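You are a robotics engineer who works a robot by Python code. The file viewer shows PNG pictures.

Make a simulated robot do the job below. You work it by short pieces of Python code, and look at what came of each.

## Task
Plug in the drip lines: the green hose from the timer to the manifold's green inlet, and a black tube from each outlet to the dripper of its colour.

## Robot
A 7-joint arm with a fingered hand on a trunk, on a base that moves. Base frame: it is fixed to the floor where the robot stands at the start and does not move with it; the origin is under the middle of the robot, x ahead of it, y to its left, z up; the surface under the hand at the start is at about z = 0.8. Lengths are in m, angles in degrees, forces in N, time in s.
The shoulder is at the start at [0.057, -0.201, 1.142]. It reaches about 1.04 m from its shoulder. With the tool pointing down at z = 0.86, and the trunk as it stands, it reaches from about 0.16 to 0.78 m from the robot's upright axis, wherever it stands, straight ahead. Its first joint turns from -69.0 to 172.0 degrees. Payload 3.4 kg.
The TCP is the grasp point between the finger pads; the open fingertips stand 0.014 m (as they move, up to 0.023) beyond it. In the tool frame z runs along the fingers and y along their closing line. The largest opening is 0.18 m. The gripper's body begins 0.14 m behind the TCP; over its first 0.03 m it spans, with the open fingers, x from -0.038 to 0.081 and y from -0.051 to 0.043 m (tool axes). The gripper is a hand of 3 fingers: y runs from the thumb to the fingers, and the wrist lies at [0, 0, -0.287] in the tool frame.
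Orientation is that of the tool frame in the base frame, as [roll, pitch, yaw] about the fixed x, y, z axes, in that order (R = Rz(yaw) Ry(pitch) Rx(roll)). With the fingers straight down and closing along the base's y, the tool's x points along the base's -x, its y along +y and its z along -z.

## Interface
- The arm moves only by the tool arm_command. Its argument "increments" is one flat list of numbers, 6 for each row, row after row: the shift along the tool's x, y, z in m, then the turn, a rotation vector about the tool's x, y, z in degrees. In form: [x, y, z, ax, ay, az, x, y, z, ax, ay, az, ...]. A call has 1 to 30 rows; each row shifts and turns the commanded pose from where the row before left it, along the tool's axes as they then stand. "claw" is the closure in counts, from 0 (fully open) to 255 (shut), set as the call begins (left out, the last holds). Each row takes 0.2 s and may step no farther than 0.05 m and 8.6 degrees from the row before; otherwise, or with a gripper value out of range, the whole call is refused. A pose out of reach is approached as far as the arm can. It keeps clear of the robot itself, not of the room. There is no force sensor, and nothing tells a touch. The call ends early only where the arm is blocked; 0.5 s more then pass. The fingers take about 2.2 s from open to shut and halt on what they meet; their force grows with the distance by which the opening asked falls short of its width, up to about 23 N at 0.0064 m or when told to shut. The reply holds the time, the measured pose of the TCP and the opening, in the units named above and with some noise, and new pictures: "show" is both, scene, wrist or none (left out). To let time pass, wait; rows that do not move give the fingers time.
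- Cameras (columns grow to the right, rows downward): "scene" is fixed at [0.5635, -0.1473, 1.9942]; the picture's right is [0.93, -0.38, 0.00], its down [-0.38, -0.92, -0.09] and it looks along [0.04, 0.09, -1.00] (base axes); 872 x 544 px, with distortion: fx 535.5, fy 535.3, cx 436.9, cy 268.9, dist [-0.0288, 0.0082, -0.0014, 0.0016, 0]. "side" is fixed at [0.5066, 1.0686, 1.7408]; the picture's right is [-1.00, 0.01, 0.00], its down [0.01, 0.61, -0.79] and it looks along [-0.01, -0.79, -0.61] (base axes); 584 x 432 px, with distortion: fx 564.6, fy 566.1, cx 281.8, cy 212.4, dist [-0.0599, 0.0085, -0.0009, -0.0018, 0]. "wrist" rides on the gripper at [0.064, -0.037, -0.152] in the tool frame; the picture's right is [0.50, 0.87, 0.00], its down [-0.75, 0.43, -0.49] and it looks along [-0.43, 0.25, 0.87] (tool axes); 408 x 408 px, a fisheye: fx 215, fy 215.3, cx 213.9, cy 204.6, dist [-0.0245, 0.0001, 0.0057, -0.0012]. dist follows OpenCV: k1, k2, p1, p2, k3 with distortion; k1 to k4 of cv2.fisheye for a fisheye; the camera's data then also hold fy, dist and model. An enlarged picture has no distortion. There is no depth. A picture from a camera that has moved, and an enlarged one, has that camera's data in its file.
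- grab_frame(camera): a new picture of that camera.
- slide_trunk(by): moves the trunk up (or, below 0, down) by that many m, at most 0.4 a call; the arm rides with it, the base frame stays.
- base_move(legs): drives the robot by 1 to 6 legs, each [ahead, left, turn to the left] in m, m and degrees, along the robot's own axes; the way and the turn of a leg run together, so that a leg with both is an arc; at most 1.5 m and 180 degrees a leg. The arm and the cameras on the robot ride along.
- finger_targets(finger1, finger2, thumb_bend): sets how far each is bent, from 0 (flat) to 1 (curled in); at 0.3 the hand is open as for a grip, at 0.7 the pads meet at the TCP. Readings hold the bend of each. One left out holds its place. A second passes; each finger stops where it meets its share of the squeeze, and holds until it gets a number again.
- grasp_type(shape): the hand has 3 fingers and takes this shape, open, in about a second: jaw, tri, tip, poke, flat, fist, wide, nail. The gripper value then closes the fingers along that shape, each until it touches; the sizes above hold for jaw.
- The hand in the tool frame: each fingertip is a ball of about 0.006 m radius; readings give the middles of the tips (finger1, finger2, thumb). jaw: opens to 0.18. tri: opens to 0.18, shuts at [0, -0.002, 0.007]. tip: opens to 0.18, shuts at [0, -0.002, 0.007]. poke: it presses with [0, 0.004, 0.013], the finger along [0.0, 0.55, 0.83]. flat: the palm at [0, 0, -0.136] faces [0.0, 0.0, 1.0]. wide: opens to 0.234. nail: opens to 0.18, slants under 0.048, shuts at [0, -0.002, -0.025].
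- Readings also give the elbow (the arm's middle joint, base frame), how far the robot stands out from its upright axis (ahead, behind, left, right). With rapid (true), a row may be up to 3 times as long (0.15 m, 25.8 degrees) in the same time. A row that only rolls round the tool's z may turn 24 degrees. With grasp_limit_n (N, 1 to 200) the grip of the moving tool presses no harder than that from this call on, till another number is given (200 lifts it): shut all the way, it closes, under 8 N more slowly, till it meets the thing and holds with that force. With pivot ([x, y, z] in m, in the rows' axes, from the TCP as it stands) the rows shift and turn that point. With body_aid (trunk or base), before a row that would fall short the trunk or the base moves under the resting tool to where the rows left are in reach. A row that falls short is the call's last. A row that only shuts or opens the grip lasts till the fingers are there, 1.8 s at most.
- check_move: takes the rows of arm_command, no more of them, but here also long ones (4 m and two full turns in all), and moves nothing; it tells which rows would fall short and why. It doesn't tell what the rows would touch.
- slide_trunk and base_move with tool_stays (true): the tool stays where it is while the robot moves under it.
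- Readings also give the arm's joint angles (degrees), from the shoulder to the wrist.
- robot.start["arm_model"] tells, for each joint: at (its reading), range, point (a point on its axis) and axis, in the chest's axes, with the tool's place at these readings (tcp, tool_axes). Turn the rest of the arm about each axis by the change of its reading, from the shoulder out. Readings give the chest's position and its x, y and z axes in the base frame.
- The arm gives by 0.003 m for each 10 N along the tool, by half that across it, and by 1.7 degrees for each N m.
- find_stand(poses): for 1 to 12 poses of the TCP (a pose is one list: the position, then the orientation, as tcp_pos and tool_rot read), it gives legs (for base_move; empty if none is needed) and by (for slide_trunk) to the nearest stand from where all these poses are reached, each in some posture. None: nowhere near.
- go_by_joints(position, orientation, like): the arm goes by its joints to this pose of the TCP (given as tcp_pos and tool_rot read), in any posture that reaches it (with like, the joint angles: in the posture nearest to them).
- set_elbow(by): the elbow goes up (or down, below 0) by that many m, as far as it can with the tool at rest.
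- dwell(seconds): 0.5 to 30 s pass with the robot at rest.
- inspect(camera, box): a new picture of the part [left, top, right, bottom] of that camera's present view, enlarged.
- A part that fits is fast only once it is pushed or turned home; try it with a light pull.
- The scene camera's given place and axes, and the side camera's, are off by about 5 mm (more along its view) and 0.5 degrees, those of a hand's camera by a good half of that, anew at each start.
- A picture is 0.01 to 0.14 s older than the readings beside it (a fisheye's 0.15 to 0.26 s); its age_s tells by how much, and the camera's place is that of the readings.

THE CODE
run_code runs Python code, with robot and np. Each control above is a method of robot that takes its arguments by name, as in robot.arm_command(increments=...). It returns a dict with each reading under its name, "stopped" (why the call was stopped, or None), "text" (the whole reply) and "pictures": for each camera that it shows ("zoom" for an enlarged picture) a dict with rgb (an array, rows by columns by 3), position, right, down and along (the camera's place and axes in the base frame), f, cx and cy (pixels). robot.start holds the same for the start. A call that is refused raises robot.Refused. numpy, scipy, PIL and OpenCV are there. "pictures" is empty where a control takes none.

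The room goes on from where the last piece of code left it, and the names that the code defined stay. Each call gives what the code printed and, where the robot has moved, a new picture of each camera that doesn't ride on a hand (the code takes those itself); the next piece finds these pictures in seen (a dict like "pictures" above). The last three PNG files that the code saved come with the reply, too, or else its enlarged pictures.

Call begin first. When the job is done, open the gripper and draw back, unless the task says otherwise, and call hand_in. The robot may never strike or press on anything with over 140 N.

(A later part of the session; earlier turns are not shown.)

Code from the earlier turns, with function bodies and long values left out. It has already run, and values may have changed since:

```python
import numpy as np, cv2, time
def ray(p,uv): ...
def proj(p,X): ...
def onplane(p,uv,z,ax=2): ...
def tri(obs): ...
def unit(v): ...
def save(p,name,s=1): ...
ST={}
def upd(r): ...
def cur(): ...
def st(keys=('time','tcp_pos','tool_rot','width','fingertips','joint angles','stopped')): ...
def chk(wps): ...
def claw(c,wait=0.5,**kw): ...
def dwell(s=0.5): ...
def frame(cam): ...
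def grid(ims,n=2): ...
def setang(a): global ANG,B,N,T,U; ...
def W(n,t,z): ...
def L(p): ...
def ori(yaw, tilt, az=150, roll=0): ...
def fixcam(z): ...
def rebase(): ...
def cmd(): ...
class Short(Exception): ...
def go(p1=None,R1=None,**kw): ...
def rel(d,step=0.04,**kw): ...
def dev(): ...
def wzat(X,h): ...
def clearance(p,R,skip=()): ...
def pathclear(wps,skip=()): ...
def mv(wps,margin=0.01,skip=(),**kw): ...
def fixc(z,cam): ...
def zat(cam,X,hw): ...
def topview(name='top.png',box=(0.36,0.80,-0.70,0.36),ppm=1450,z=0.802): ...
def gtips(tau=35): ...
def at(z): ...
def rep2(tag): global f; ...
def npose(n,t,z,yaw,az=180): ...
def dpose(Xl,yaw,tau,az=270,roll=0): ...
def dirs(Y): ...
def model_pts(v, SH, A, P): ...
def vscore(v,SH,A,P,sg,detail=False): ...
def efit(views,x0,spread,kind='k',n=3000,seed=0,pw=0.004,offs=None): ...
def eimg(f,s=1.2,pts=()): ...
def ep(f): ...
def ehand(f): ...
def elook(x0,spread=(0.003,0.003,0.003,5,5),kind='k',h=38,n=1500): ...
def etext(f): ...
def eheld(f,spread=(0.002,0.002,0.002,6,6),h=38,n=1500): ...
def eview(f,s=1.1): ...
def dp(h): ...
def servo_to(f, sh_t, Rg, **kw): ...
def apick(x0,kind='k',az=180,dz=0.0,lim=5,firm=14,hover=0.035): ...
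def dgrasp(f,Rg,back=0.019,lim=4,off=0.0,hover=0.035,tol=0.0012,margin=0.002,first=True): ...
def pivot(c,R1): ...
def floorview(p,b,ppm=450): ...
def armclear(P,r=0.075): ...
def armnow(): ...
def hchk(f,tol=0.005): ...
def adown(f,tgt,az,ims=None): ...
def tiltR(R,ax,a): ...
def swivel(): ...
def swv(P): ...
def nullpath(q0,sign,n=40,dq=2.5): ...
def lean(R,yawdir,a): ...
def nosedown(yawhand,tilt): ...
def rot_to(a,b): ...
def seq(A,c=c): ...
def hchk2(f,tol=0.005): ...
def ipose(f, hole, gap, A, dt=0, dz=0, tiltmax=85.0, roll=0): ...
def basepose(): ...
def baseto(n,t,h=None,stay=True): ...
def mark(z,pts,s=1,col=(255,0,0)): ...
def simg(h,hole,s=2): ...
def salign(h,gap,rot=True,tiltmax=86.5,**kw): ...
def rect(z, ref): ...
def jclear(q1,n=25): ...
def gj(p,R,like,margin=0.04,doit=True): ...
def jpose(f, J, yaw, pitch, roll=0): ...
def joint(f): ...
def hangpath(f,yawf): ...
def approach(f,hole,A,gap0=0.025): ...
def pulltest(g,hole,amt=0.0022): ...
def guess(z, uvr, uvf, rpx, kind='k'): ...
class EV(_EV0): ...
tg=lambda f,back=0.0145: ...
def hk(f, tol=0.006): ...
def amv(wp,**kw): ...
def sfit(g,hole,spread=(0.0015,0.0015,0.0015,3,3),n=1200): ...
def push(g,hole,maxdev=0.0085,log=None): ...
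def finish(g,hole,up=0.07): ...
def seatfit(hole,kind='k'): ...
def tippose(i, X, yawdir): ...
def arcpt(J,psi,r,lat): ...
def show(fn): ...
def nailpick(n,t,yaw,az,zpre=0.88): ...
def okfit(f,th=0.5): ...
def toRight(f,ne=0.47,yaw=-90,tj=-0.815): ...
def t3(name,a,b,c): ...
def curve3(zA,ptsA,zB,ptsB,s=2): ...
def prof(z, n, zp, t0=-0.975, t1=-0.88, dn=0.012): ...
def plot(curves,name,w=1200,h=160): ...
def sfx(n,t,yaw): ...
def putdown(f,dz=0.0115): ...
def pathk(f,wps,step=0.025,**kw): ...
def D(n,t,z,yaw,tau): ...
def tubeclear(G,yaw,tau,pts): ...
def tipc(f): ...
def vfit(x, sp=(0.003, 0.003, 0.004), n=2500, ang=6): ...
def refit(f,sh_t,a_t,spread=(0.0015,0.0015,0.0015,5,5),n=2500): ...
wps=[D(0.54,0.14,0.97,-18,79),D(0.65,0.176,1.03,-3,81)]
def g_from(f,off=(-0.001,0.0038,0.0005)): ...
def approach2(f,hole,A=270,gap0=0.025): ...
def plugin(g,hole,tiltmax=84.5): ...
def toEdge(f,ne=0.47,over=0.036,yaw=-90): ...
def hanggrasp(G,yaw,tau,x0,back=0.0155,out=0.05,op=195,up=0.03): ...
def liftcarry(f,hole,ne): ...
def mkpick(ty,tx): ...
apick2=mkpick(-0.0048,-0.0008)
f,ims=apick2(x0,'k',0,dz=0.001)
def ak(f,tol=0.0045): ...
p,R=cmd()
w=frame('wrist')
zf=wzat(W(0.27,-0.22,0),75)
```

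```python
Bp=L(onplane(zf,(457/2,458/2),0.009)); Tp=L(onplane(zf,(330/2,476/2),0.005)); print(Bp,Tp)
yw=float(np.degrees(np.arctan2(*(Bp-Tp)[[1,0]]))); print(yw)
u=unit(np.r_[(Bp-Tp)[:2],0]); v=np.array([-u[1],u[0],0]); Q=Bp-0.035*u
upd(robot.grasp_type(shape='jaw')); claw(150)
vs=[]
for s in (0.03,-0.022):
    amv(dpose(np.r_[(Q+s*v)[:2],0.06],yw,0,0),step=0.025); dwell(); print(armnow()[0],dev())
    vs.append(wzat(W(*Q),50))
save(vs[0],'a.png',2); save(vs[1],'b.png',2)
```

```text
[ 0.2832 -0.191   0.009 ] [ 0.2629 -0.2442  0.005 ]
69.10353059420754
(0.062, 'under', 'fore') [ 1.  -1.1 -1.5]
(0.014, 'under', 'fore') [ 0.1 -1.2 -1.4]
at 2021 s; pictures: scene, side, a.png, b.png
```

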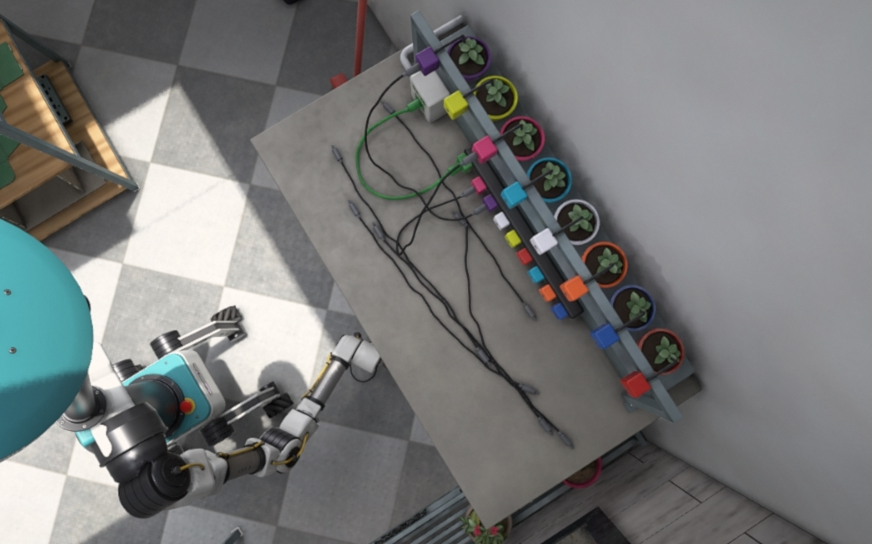

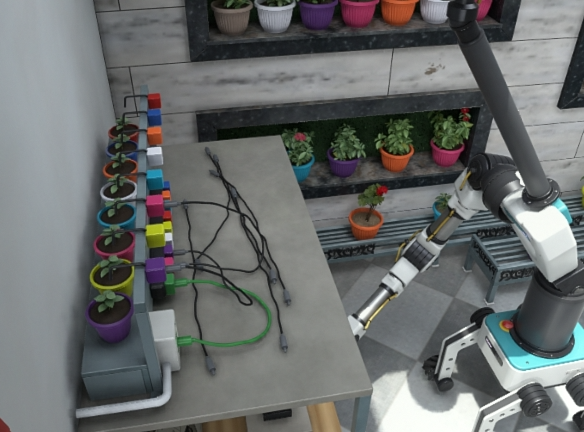

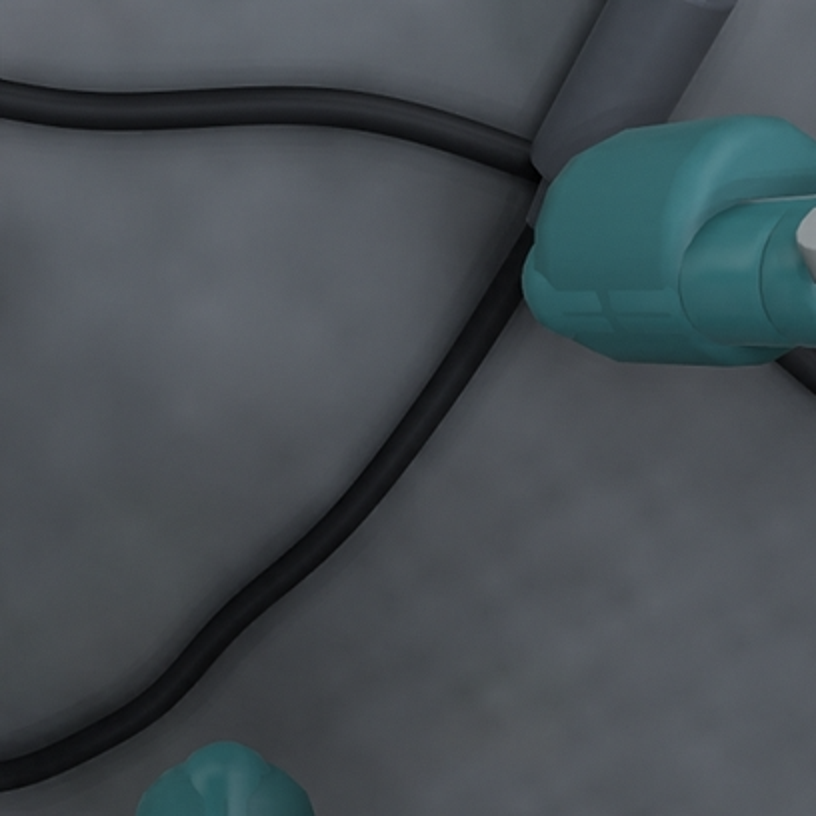

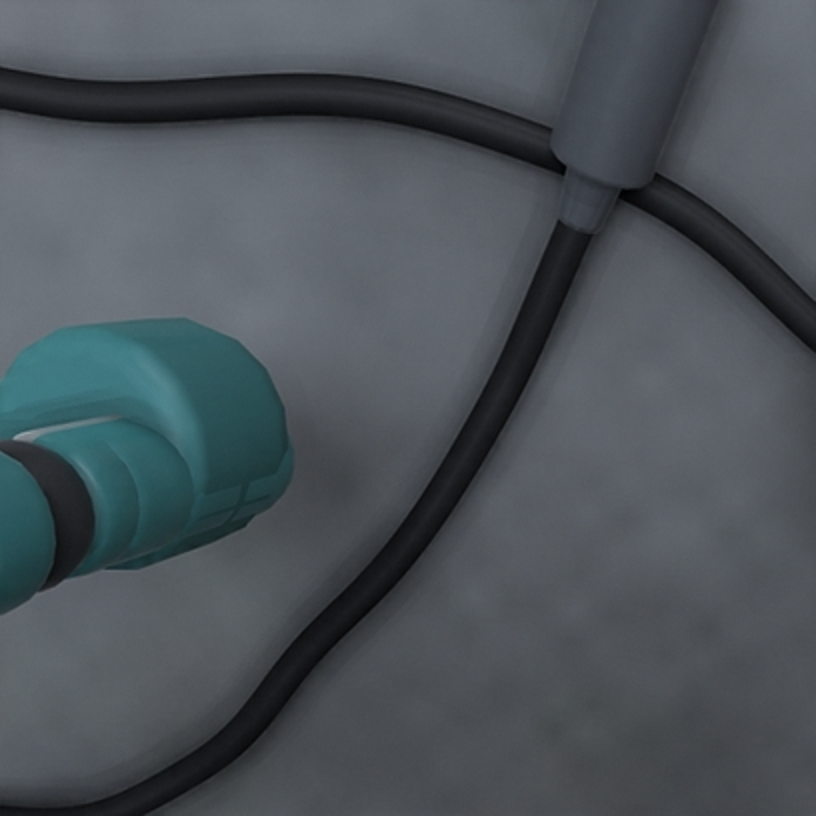

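```python
cB=[(520,255),(470,345),(420,425),(365,495),(310,555),(240,610),(200,655),(150,705),(90,742),(5,778)]
cA=[(560,270),(530,345),(490,415),(445,490),(400,555),(345,615),(290,675),(245,735)]
C5=curve3(vs[1],cA,vs[0],cB)
X,r=tri([(vs[0],(310/2,104/2)),(vs[1],(335/2,93/2))]); print('other strand',L(X),r)
```

```text
(560, 270) [ 0.2856 -0.2008 -0.0031] 0.15
(530, 345) [ 0.283  -0.2117 -0.0042] 0.16
(490, 415) [ 0.2786 -0.2215 -0.0006] 0.02
(445, 490) [ 0.2736 -0.233   0.0004] 0.14
(400, 555) [ 0.2681 -0.2441 -0.0001] 0.1
(345, 615) [ 0.2609 -0.2549 -0.0001] 0.1
(290, 675) [ 0.2531 -0.2667 -0.0012] 0.09
(245, 735) [ 0.2465 -0.2793 -0.0032] 0.07
other strand [ 0.253  -0.184  -0.0044] [0.0007 0.0007]
at 2021 s; pictures: none, as the robot has not moved
```

```python
claw(205); rebase()
Q=np.array([0.2725,-0.2355]); yw=65
Rg=ori(yw,0,0)
def tq(z): return (W(Q[0],Q[1],z)-Rg@np.array([0,-0.002,0.007]),Rg)
amv(tq(0.012),step=0.015,margin=-0.02); dwell(); d0=dev(); print(d0,armnow()[0])
for z in (0.006,0.003,0.001,-0.001,-0.003,-0.005):
    go(*tq(z),step=0.004,free=False); dwell(); d=dev(); print(z,d,L(cur()[0])[2]-0.007)
    if d[2]-d0[2]>1.3: break
zz=wzat(cur()[0]+cur()[1]@np.array([0,0,0.007]),45); save(mark(zz,[cur()[0]+cur()[1]@np.array([0,-0.002,0.007])],1.5),'a.png')
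```

```text
[-0.3  1.5  0.1] (0.032, 'under', 'fore')
0.006 [0.1 0.5 0.9] 0.006899999999999999
0.003 [1.2 1.7 4.4] 0.0073999999999999995
at 2027 s; pictures: scene, side, a.png
```

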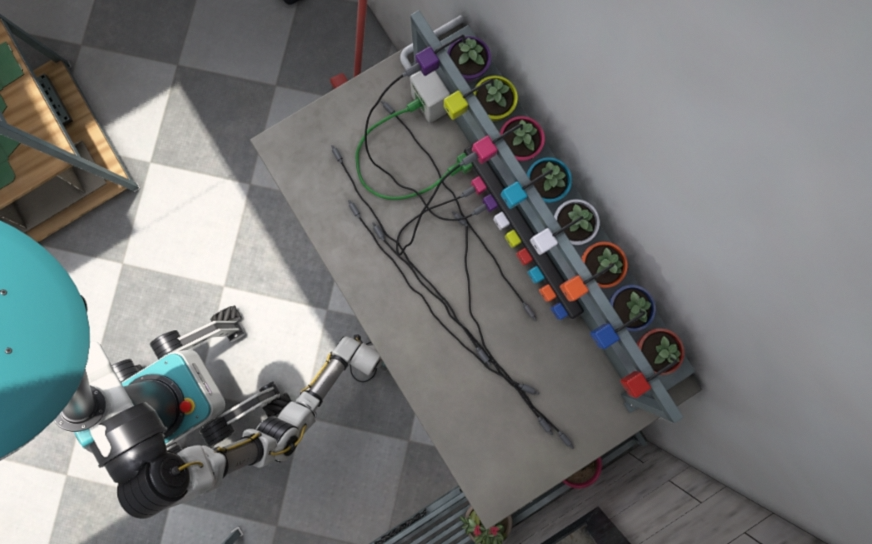

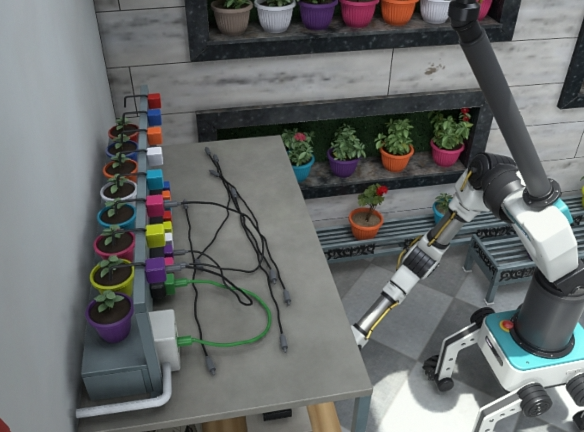

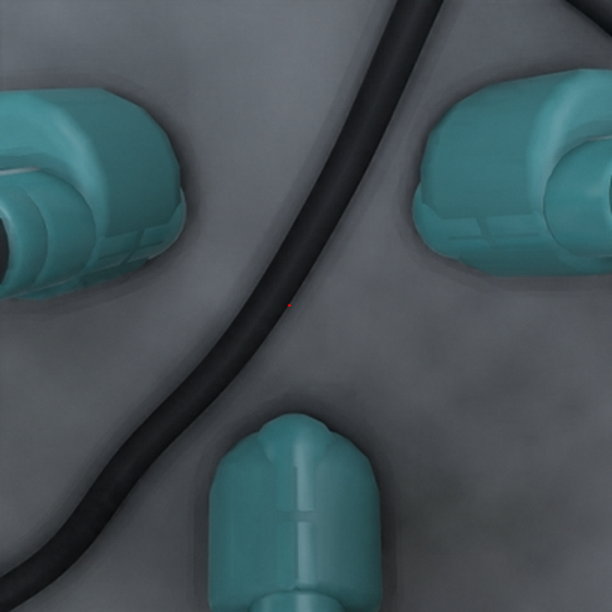

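```python
go(*tq(0.0065),step=0.004,free=False); dwell(); print(dev())
claw(255,grasp_limit_n=6,wait=1.0); print(ST['fingertips'],dev())
claw(255,grasp_limit_n=14,wait=0.5); print(ST['fingertips'],dev())
z=wzat(cur()[0],45); save(z,'a.png',1.5)
rel((0,0,0.03),step=0.006); dwell(); print(ST['fingertips'],dev())
z=wzat(cur()[0],45); save(z,'b.png',1.5)
```

```text
[-0.1  0.3  0. ]
[[0.0073, 0.0057, 0.0077], [-0.0122, 0.0066, 0.0077], [-0.0011, -0.0035, 0.0077]] [2.2 0.3 0.8]
[[0.0073, 0.0057, 0.0077], [-0.0089, 0.0031, 0.0059], [-0.0002, -0.0021, 0.0071]] [1.5 0.2 1.2]
[[0.006, 0.0064, 0.0075], [-0.0083, 0.003, 0.0066], [-0.0002, -0.0021, 0.0071]] [ 0.2  0.9 -1.2]
at 2035 s; pictures: scene, side, a.png, b.png
```

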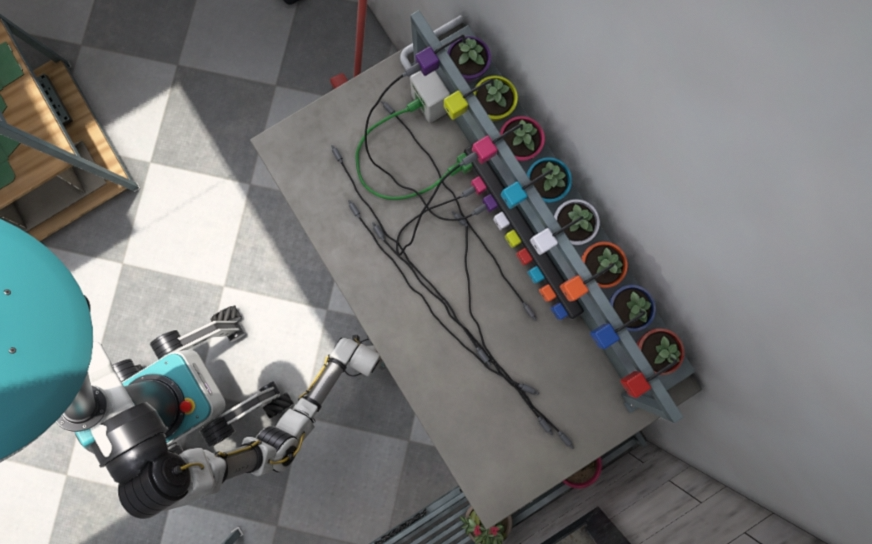

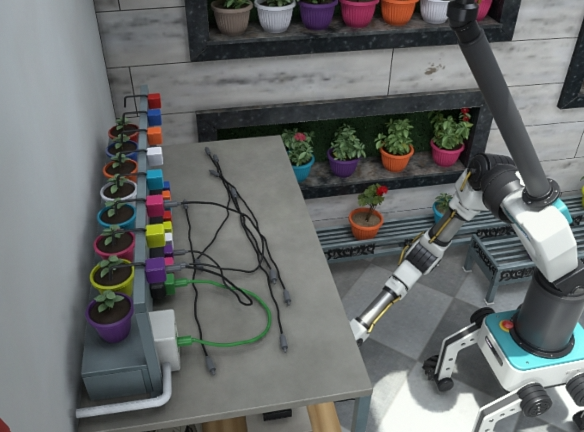

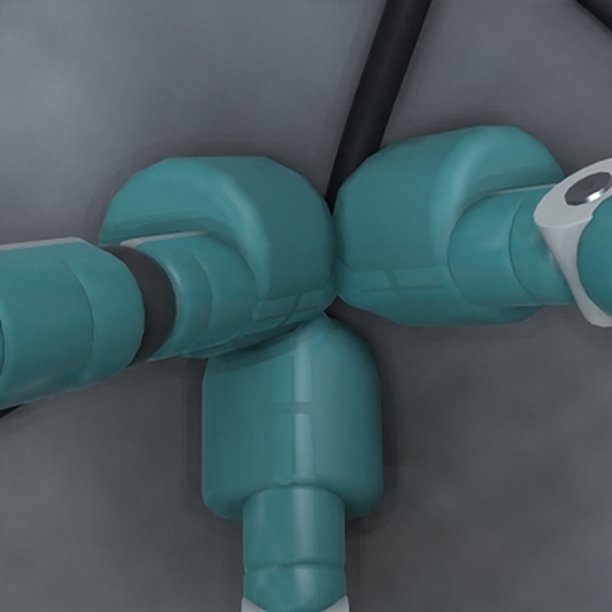

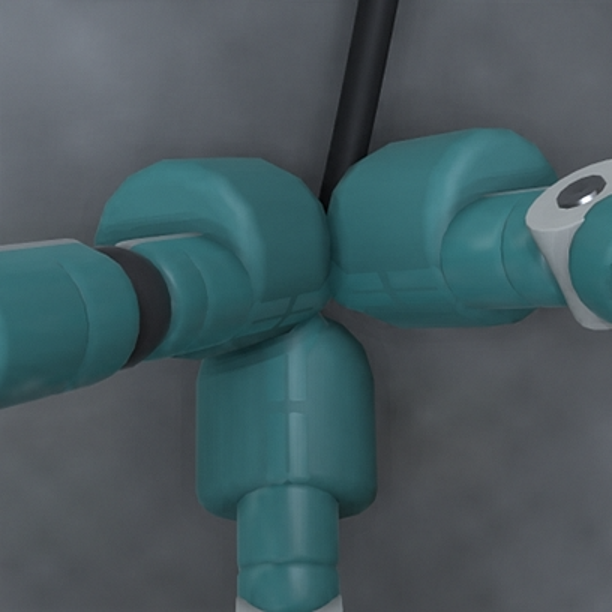

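```python
def per():
    t_=np.array(ST['fingertips']); return sum(np.linalg.norm(t_[i]-t_[i-1]) for i in range(3))*1000
for d in ((-0.03,0,0.06),(-0.03,0,0.10),(0,0,0.12),(0,0,0.12)):
    rel(d,step=0.015); print(round(per(),1),ST['fingertips'],armnow()[0])
    if per()<27: break
dwell(); save(frame('wrist'),'w.png',2)
```

```text
34.8 [[0.006, 0.0064, 0.0075], [-0.0083, 0.003, 0.0066], [-0.0002, -0.0021, 0.0071]] (0.06, 'under', 'fore')
34.8 [[0.006, 0.0064, 0.0075], [-0.0083, 0.003, 0.0066], [-0.0002, -0.0021, 0.0071]] (0.092, 'under', 'fore')
31.2 [[0.006, 0.0064, 0.0075], [-0.0063, 0.0026, 0.0064], [-0.0002, -0.0021, 0.0071]] (0.124, 'under', 'fore')
31.2 [[0.006, 0.0064, 0.0075], [-0.0063, 0.0026, 0.0064], [-0.0002, -0.0021, 0.0071]] (0.094, 'table', 'fore')
at 2044 s; pictures: scene, side, w.png
```

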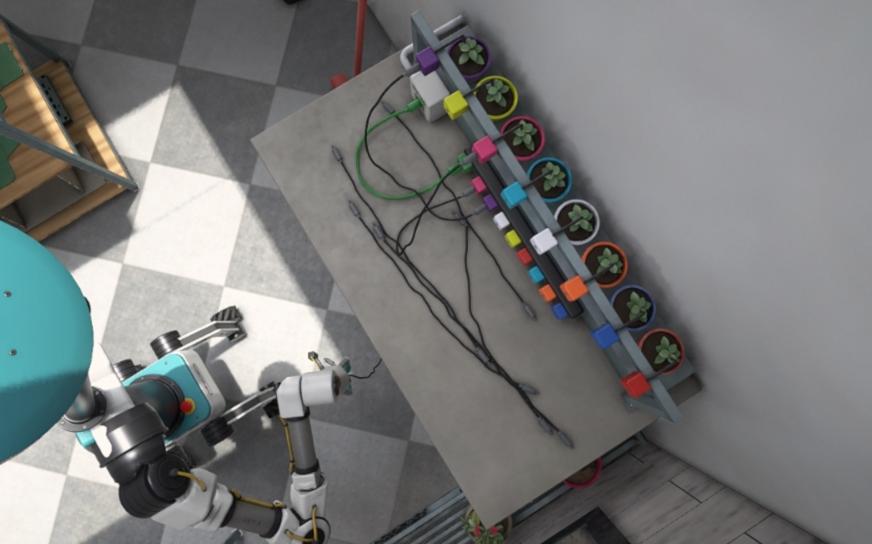

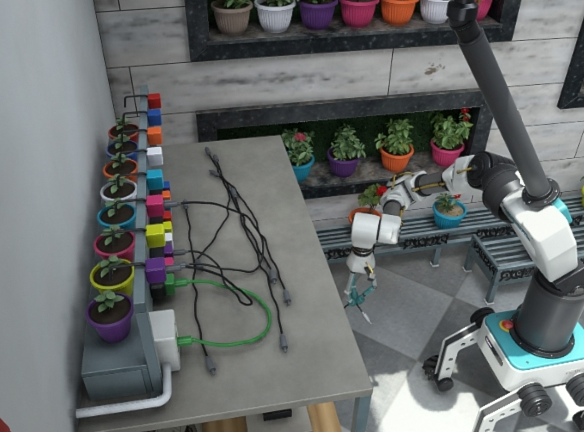

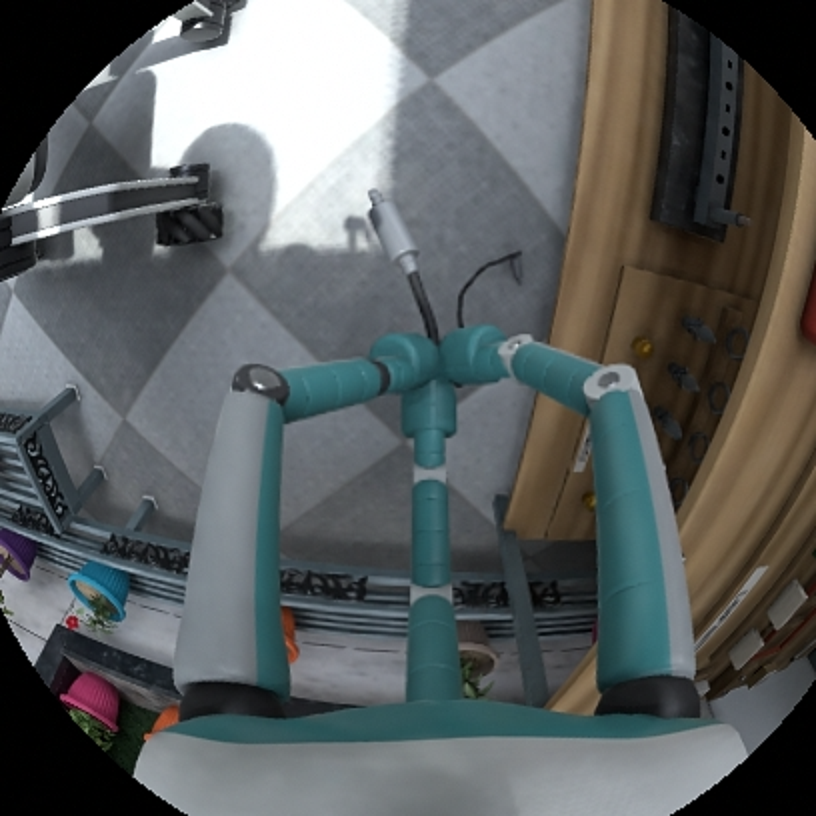

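```python
def pk():
    t_=np.array(ST['fingertips']); s=np.linalg.norm(t_[0]-t_[2])*1000
    print('  per %.1f t-f1 %.1f'%(per(),s),L(cur()[0]),armnow()[0])
    if per()<26: save(frame('wrist'),'w.png',2); raise Short('lost')
for k in range(3):
    upd(robot.slide_trunk(by=0.18)); rebase(); pk()
print(armnow(),ST['trunk travel left (down, up)'])
p,R=cmd()
wps=[(W(0.22,-0.23,1.34),R),(W(0.46,-0.23,1.34),R)]
print(chk(wps)); save(frame('wrist'),'w.png',2)
```

```text
per 31.2 t-f1 10.5 [ 0.2164 -0.2345  0.6209] (0.129, 'table', 'fore')
  per 31.2 t-f1 10.5 [ 0.2155 -0.2369  0.8016] (0.265, 'table', 'fore')
  per 31.2 t-f1 10.5 [ 0.2159 -0.2355  0.9808] (0.428, 'table', 'fore')
((0.428, 'table', 'fore'), array([-0.307, -0.226,  1.433]), array([-0.101, -0.373,  1.141]), [30.7, 25.2, -31.8, 104.2, 39.4, -115.3, 63.8]) [-0.54, 0.002]
would fall short: row 2 (row 2: the arm is stretched; short by 0.037 m and 0.0 degrees; no clear posture reaches the last pose from here; it does with the base 0.1 m ahead and 0.0 to the left; it does with the tool turned by [15.0, -26.0, 0.0] degrees about the base axes; with body_aid the robot looks for a place from which the rows are in reach)
fingertips at the last pose, as now bent (base frame): [[0.5, -0.143, 1.334], [0.494, -0.154, 1.336], [0.49, -0.147, 1.335]]
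at 2054 s; pictures: scene, side, w.png
```

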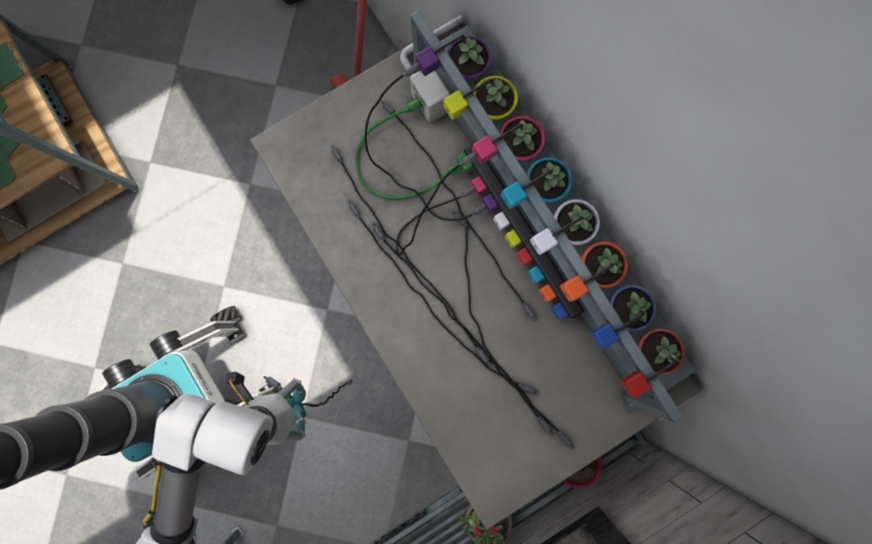

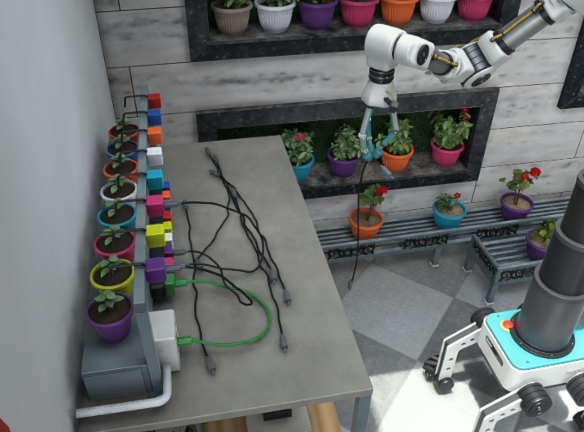

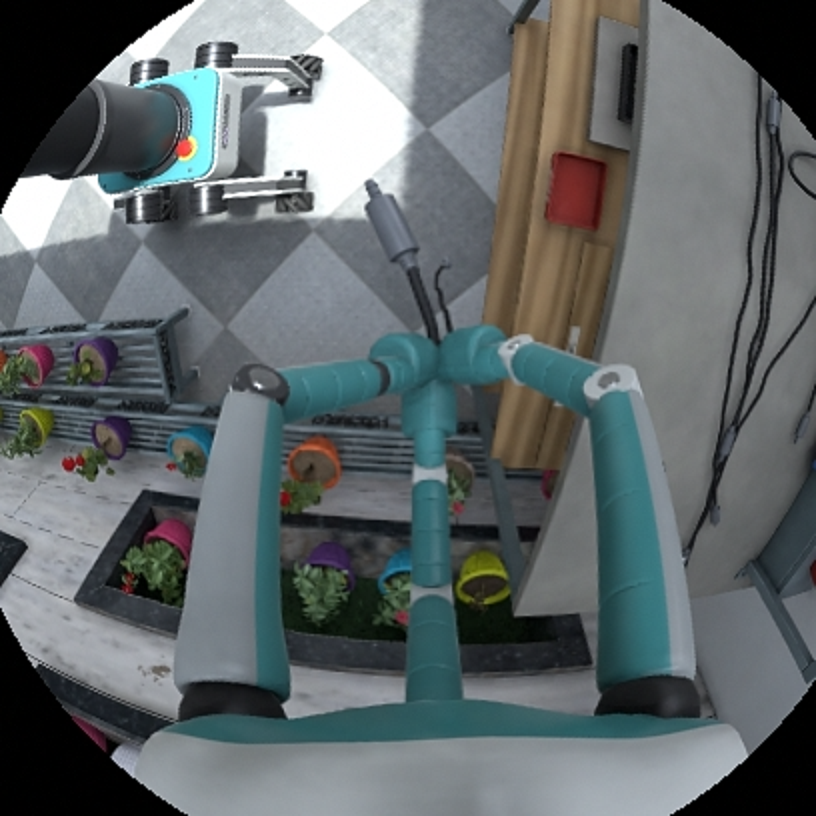

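```python
import inspect as _i
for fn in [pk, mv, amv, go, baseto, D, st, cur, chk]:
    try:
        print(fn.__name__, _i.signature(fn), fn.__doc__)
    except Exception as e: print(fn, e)
print(pk())
print(st())
```

```text
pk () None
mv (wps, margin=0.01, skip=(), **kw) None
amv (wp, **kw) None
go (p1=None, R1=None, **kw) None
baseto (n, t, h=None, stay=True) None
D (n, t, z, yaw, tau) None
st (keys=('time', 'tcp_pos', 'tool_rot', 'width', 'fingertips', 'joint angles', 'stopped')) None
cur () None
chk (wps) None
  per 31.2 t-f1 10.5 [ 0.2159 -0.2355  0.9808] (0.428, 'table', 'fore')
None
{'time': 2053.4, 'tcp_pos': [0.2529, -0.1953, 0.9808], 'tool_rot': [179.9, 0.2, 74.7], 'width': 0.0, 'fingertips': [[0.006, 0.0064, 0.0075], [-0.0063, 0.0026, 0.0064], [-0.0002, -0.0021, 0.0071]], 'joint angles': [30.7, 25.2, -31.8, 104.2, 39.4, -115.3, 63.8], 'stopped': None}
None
at 2054 s; pictures: none, as the robot has not moved
```

```python
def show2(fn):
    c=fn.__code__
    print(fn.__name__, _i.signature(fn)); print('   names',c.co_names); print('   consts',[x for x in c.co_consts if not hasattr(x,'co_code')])
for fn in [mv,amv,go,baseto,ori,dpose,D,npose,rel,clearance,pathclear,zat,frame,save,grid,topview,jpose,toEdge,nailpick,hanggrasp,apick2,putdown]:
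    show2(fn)
```

```text
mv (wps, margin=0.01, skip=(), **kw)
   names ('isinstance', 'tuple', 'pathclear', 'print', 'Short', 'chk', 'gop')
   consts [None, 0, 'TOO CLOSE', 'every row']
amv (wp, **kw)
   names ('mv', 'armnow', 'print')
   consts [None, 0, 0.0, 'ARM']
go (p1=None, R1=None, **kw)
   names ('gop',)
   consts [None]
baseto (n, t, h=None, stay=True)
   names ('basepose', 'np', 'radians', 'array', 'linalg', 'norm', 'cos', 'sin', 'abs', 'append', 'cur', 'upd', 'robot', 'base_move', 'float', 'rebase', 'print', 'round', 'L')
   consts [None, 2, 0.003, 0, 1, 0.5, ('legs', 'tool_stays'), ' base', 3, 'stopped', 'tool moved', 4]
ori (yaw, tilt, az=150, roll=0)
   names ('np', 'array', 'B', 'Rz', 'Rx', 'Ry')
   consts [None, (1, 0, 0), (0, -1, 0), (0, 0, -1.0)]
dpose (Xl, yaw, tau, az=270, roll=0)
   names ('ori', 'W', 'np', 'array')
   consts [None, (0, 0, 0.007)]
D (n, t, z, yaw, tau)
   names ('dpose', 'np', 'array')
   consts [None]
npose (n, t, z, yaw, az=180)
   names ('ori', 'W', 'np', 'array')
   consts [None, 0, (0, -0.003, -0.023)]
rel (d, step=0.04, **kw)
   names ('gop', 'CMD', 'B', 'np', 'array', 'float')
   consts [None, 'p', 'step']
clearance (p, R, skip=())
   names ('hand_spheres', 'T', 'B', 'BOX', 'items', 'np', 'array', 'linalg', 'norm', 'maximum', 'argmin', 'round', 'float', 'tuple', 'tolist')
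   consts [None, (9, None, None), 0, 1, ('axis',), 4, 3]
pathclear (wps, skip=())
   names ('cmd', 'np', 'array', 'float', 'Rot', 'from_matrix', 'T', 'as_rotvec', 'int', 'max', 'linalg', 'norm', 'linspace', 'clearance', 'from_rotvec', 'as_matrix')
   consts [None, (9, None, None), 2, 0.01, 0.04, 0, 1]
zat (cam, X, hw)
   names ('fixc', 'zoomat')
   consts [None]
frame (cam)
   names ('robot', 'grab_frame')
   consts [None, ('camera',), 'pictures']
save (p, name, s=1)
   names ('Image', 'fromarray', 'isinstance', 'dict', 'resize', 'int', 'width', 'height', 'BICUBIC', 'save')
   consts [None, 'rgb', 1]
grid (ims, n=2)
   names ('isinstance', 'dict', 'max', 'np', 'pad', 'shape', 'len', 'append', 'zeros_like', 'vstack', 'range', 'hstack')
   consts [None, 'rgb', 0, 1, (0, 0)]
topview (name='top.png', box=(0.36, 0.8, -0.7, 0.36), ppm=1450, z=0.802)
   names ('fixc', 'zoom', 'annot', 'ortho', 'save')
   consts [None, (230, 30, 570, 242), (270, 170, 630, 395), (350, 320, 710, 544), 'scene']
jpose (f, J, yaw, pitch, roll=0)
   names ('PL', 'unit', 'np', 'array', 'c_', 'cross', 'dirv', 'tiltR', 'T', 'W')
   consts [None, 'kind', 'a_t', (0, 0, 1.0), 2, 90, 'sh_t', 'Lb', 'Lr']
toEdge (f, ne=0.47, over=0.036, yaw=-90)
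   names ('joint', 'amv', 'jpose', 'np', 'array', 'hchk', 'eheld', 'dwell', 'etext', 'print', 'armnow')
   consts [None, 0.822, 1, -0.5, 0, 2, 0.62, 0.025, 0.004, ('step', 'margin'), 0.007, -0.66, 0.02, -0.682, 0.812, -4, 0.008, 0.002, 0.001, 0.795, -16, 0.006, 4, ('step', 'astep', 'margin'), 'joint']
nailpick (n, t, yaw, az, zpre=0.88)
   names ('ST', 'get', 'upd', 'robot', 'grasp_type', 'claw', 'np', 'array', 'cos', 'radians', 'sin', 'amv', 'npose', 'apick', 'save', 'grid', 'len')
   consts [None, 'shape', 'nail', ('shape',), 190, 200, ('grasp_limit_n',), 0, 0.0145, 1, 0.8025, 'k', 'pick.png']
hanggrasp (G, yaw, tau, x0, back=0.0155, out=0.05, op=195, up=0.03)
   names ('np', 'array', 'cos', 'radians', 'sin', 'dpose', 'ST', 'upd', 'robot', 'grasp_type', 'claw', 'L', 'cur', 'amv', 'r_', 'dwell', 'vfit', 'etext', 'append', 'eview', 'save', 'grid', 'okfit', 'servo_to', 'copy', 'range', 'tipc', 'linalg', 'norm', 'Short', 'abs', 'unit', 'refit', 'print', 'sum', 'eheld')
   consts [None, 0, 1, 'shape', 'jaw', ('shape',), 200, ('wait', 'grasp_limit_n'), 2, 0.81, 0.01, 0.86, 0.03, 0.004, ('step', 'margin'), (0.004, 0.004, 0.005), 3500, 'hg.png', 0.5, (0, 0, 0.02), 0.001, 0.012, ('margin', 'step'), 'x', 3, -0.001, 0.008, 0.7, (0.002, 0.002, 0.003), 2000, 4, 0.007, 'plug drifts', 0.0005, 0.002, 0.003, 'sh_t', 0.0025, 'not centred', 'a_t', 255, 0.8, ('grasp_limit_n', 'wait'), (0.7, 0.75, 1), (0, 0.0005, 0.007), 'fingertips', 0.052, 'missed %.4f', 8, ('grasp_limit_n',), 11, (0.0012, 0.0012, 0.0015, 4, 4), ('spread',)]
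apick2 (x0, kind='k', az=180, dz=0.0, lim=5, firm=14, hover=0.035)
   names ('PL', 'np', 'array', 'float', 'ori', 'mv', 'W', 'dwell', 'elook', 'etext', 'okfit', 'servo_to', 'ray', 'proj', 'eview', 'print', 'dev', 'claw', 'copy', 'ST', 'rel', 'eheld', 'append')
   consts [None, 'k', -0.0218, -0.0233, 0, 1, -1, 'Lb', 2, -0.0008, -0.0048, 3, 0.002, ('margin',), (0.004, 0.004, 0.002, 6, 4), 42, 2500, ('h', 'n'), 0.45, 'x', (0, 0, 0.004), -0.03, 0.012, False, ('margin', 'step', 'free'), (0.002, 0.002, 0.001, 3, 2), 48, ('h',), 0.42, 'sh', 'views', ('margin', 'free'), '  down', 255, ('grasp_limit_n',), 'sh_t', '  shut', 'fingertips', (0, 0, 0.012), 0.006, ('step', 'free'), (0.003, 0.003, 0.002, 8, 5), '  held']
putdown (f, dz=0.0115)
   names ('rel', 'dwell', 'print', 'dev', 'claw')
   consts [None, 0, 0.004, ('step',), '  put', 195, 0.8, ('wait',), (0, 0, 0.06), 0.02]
at 2054 s; pictures: none, as the robot has not moved
```

```python
for z in [1.10,1.22,1.34]:
    amv((W(0.216,-0.236,z),ori(65,0,0)),step=0.015)
    pk()
print(st(('time','joint angles','stopped')))
a=zat('side',W(0.22,-0.236,1.08),170); save(a,'a.png')
```

```text
per 31.2 t-f1 10.5 [ 0.2162 -0.2352  1.1016] (0.462, 'rwall', 'fore')
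  per 31.2 t-f1 10.5 [ 0.2166 -0.235   1.2218] (0.421, 'rwall', 'fore')
  per 31.2 t-f1 10.5 [ 0.2175 -0.2367  1.3427] (0.425, 'rwall', 'fore')
{'time': 2064.2, 'joint angles': [108.5, 47.3, -83.6, 105.3, 107.9, -105.5, 86.4], 'stopped': None}
None
at 2065 s; pictures: scene, side, a.png
```

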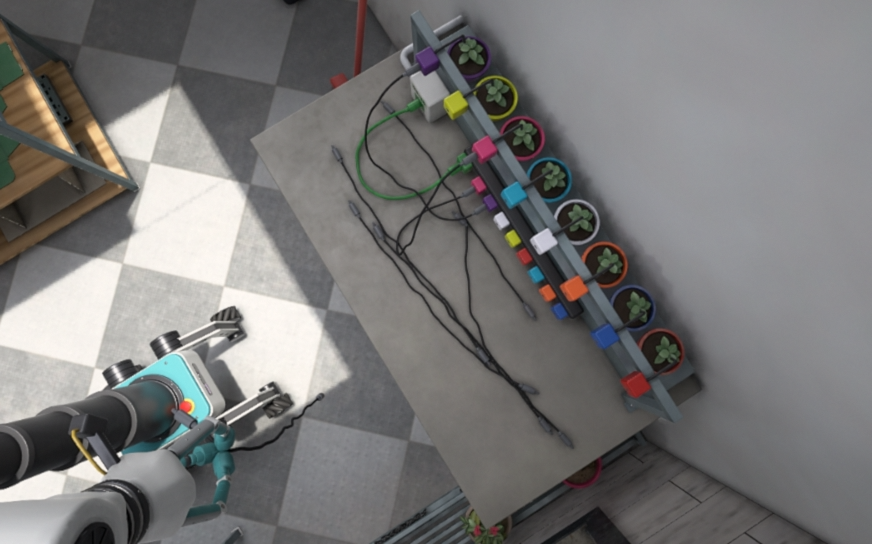

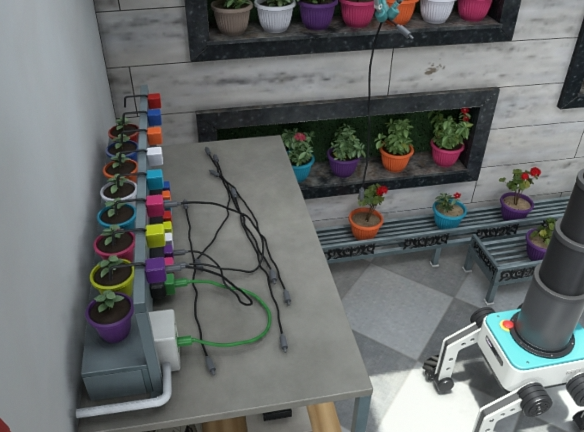

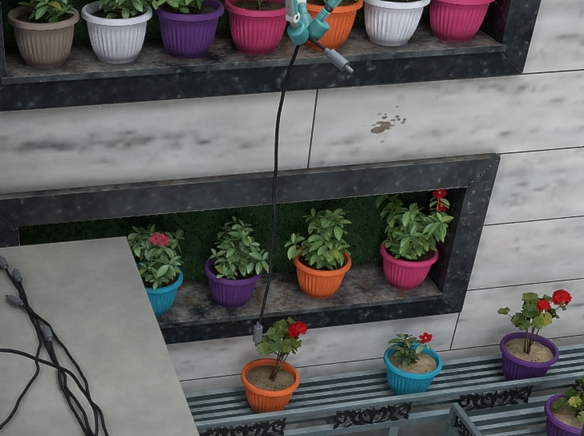

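```python
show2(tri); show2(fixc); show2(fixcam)
sc=fixc(frame('scene'),'scene') if len(_i.signature(fixc).parameters)>1 else None
print(sc is None)
```

```text
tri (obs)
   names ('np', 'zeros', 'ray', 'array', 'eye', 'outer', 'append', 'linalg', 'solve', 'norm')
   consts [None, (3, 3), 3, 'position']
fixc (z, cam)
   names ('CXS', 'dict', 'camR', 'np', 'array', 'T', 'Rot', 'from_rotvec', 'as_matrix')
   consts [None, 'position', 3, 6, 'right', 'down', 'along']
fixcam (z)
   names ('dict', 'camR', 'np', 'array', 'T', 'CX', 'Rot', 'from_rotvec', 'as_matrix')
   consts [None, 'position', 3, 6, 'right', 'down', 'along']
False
at 2067 s; pictures: none, as the robot has not moved
```

```python
sd=fixc(frame('side'),'side')
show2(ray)
try:
    r=tri([(sc,(324,395)),(sd,(361,199))])
except Exception as e:
    print(e); r=tri([(sc,324,395),(sd,361,199)])
print(r, L(r[0]))
```

```text
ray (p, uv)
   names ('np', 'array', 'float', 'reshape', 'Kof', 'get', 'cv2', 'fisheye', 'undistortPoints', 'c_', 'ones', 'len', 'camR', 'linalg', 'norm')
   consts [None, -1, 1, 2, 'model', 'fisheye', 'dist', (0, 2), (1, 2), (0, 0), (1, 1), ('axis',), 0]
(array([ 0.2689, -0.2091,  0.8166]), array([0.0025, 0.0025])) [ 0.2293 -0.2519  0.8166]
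at 2069 s; pictures: none, as the robot has not moved
```

```python
p,R=cur()[:2] if isinstance(cur(),tuple) else (None,None)
print('tool x in rack',B.T@R[:,0],'y',B.T@R[:,1])
baseto(-0.21,-0.023,0,stay=False); pk()
dwell(1.5)
baseto(-0.10,-0.023,0,stay=False); pk()
dwell(1.0)
```

```text
tool x in rack [0.4228 0.9062 0.0052] y [ 0.9062 -0.4228 -0.0035]
 base [-0.212 -0.024  0.287] None tool moved [ 0.1157  0.0007 -0.0003]
  per 31.2 t-f1 10.5 [ 0.3332 -0.236   1.3424] (0.424, 'rwall', 'fore')
 base [-0.096 -0.021  0.087] None tool moved [ 0.1133  0.0017 -0.0014]
  per 31.2 t-f1 10.5 [ 0.4461 -0.2359  1.3414] (0.384, 'wall', 'fore')
at 2079 s; pictures: scene, side
```

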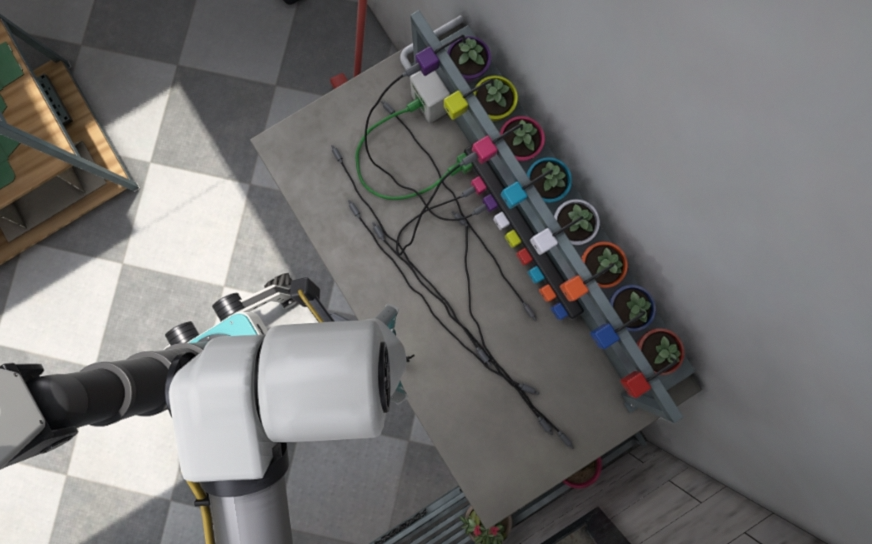

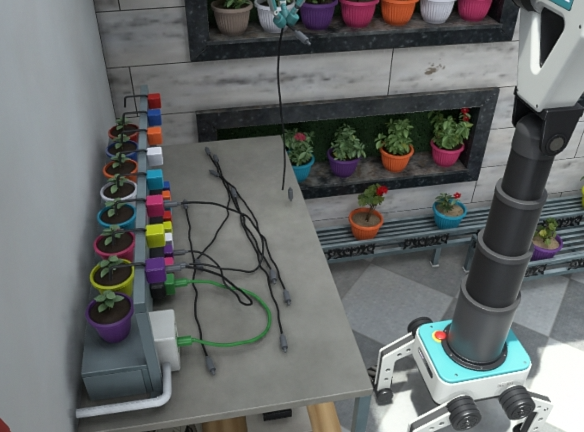

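```python
dwell(2)
w=frame('wrist'); a=zat('side',cur()[0],90)
save(grid([w,a]),'a.png')
p,R=cur()[:2]
for d in [0.05,-0.05]:
    print(d, proj(w,p+R[:,0]*d))
```

```text
0.05 [247.4394 137.8712]
-0.05 [184.6859 235.701 ]
at 2084 s; pictures: scene, side, a.png
```

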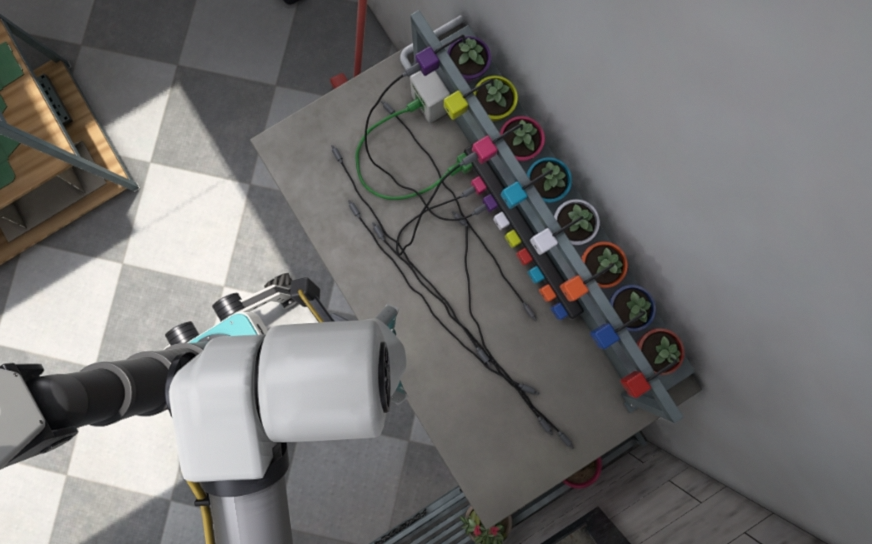

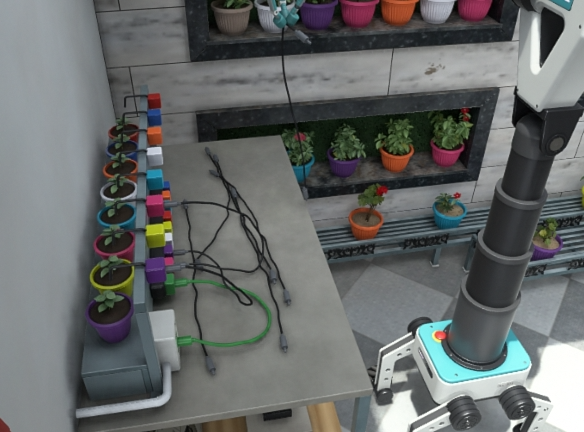

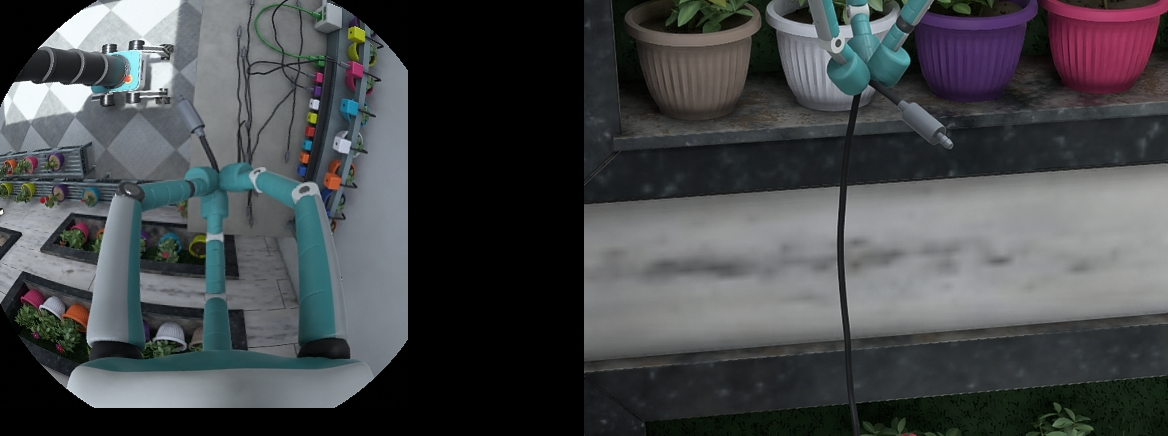

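```python
amv((W(0.48,-0.42,1.335),ori(65,0,0)),step=0.012); pk()
amv((W(0.48,-0.42,1.312),ori(65,0,0)),step=0.008); pk()
dwell(2)
print(st(('time','joint angles','stopped')))
```

```text
per 31.2 t-f1 10.5 [ 0.4791 -0.4202  1.3362] (0.351, 'wall', 'fore')
  per 31.2 t-f1 10.5 [ 0.4794 -0.4203  1.3136] (0.351, 'wall', 'fore')
{'time': 2094.5, 'joint angles': [109.1, 58.5, -90.5, 92.7, 100.6, -105.0, 60.8], 'stopped': None}
None
at 2095 s; pictures: scene, side
```

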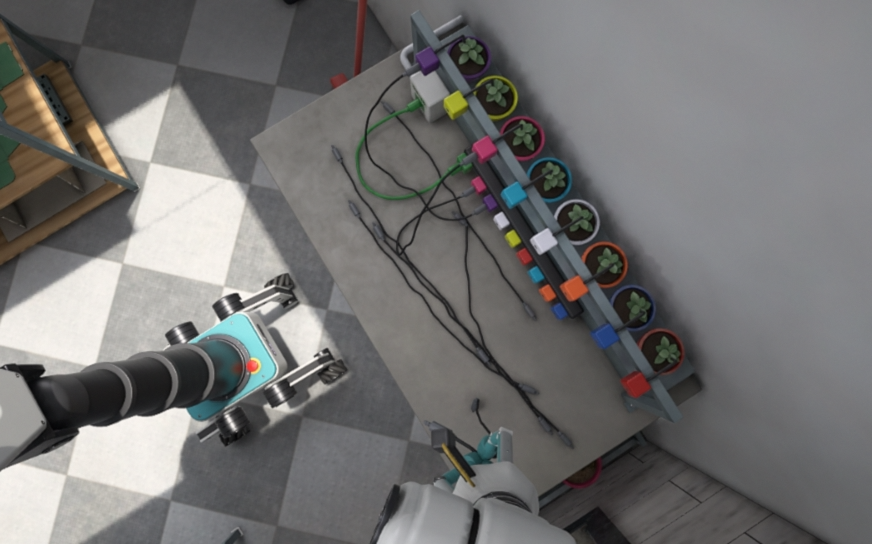

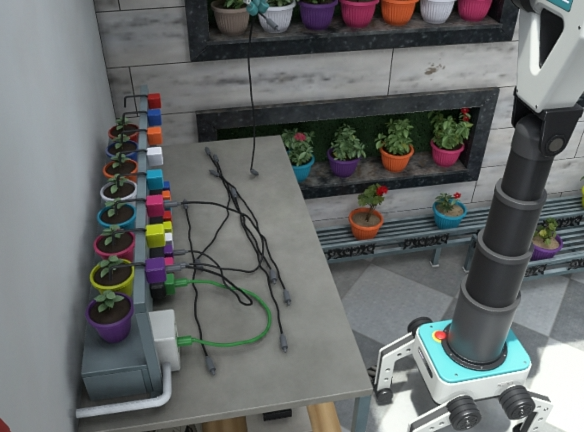

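```python
wps=[]
for u in np.linspace(0,1,9)[1:]:
    a_=u*np.pi/2
    c,s=np.cos(a_),np.sin(a_); k=(c**1.35+s**1.35)**(1/1.35)
    t=-0.42+0.485*s/k; z=0.825+0.487*c/k
    wps.append((W(0.48-0.025*u,t,z),ori(65-15*u,0,0)))
print([np.round(L(w[0]),3) for w in wps])
print(pathclear(wps)); print(chk(wps))
```

```text
[array([ 0.477, -0.331,  1.275]), array([ 0.474, -0.255,  1.225]), array([ 0.471, -0.189,  1.172]), array([ 0.468, -0.13 ,  1.116]), array([ 0.464, -0.074,  1.057]), array([ 0.461, -0.022,  0.991]), array([0.458, 0.028, 0.914]), array([0.455, 0.065, 0.825])]
(0.012, 'table', (0.016, 0.012, 0.006))
every row is in reach
fingertips at the last pose, as now bent (base frame): [[0.445, 0.144, 0.817], [0.437, 0.135, 0.819], [0.435, 0.143, 0.818]]
at 2097 s; pictures: scene, side
```

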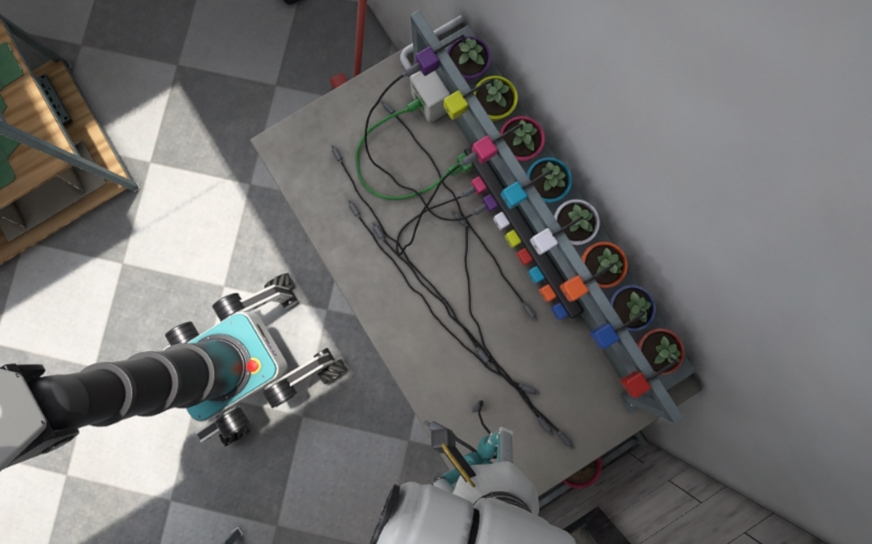

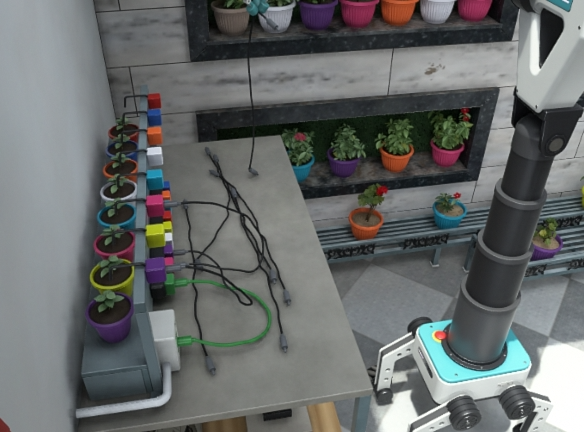

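```python
mv(wps[:4],step=0.015); pk()
```

```text
per 32.9 t-f1 11.4 [ 0.4665 -0.1282  1.1162] (0.362, 'wall', 'fore')
at 2104 s; pictures: scene, side
```

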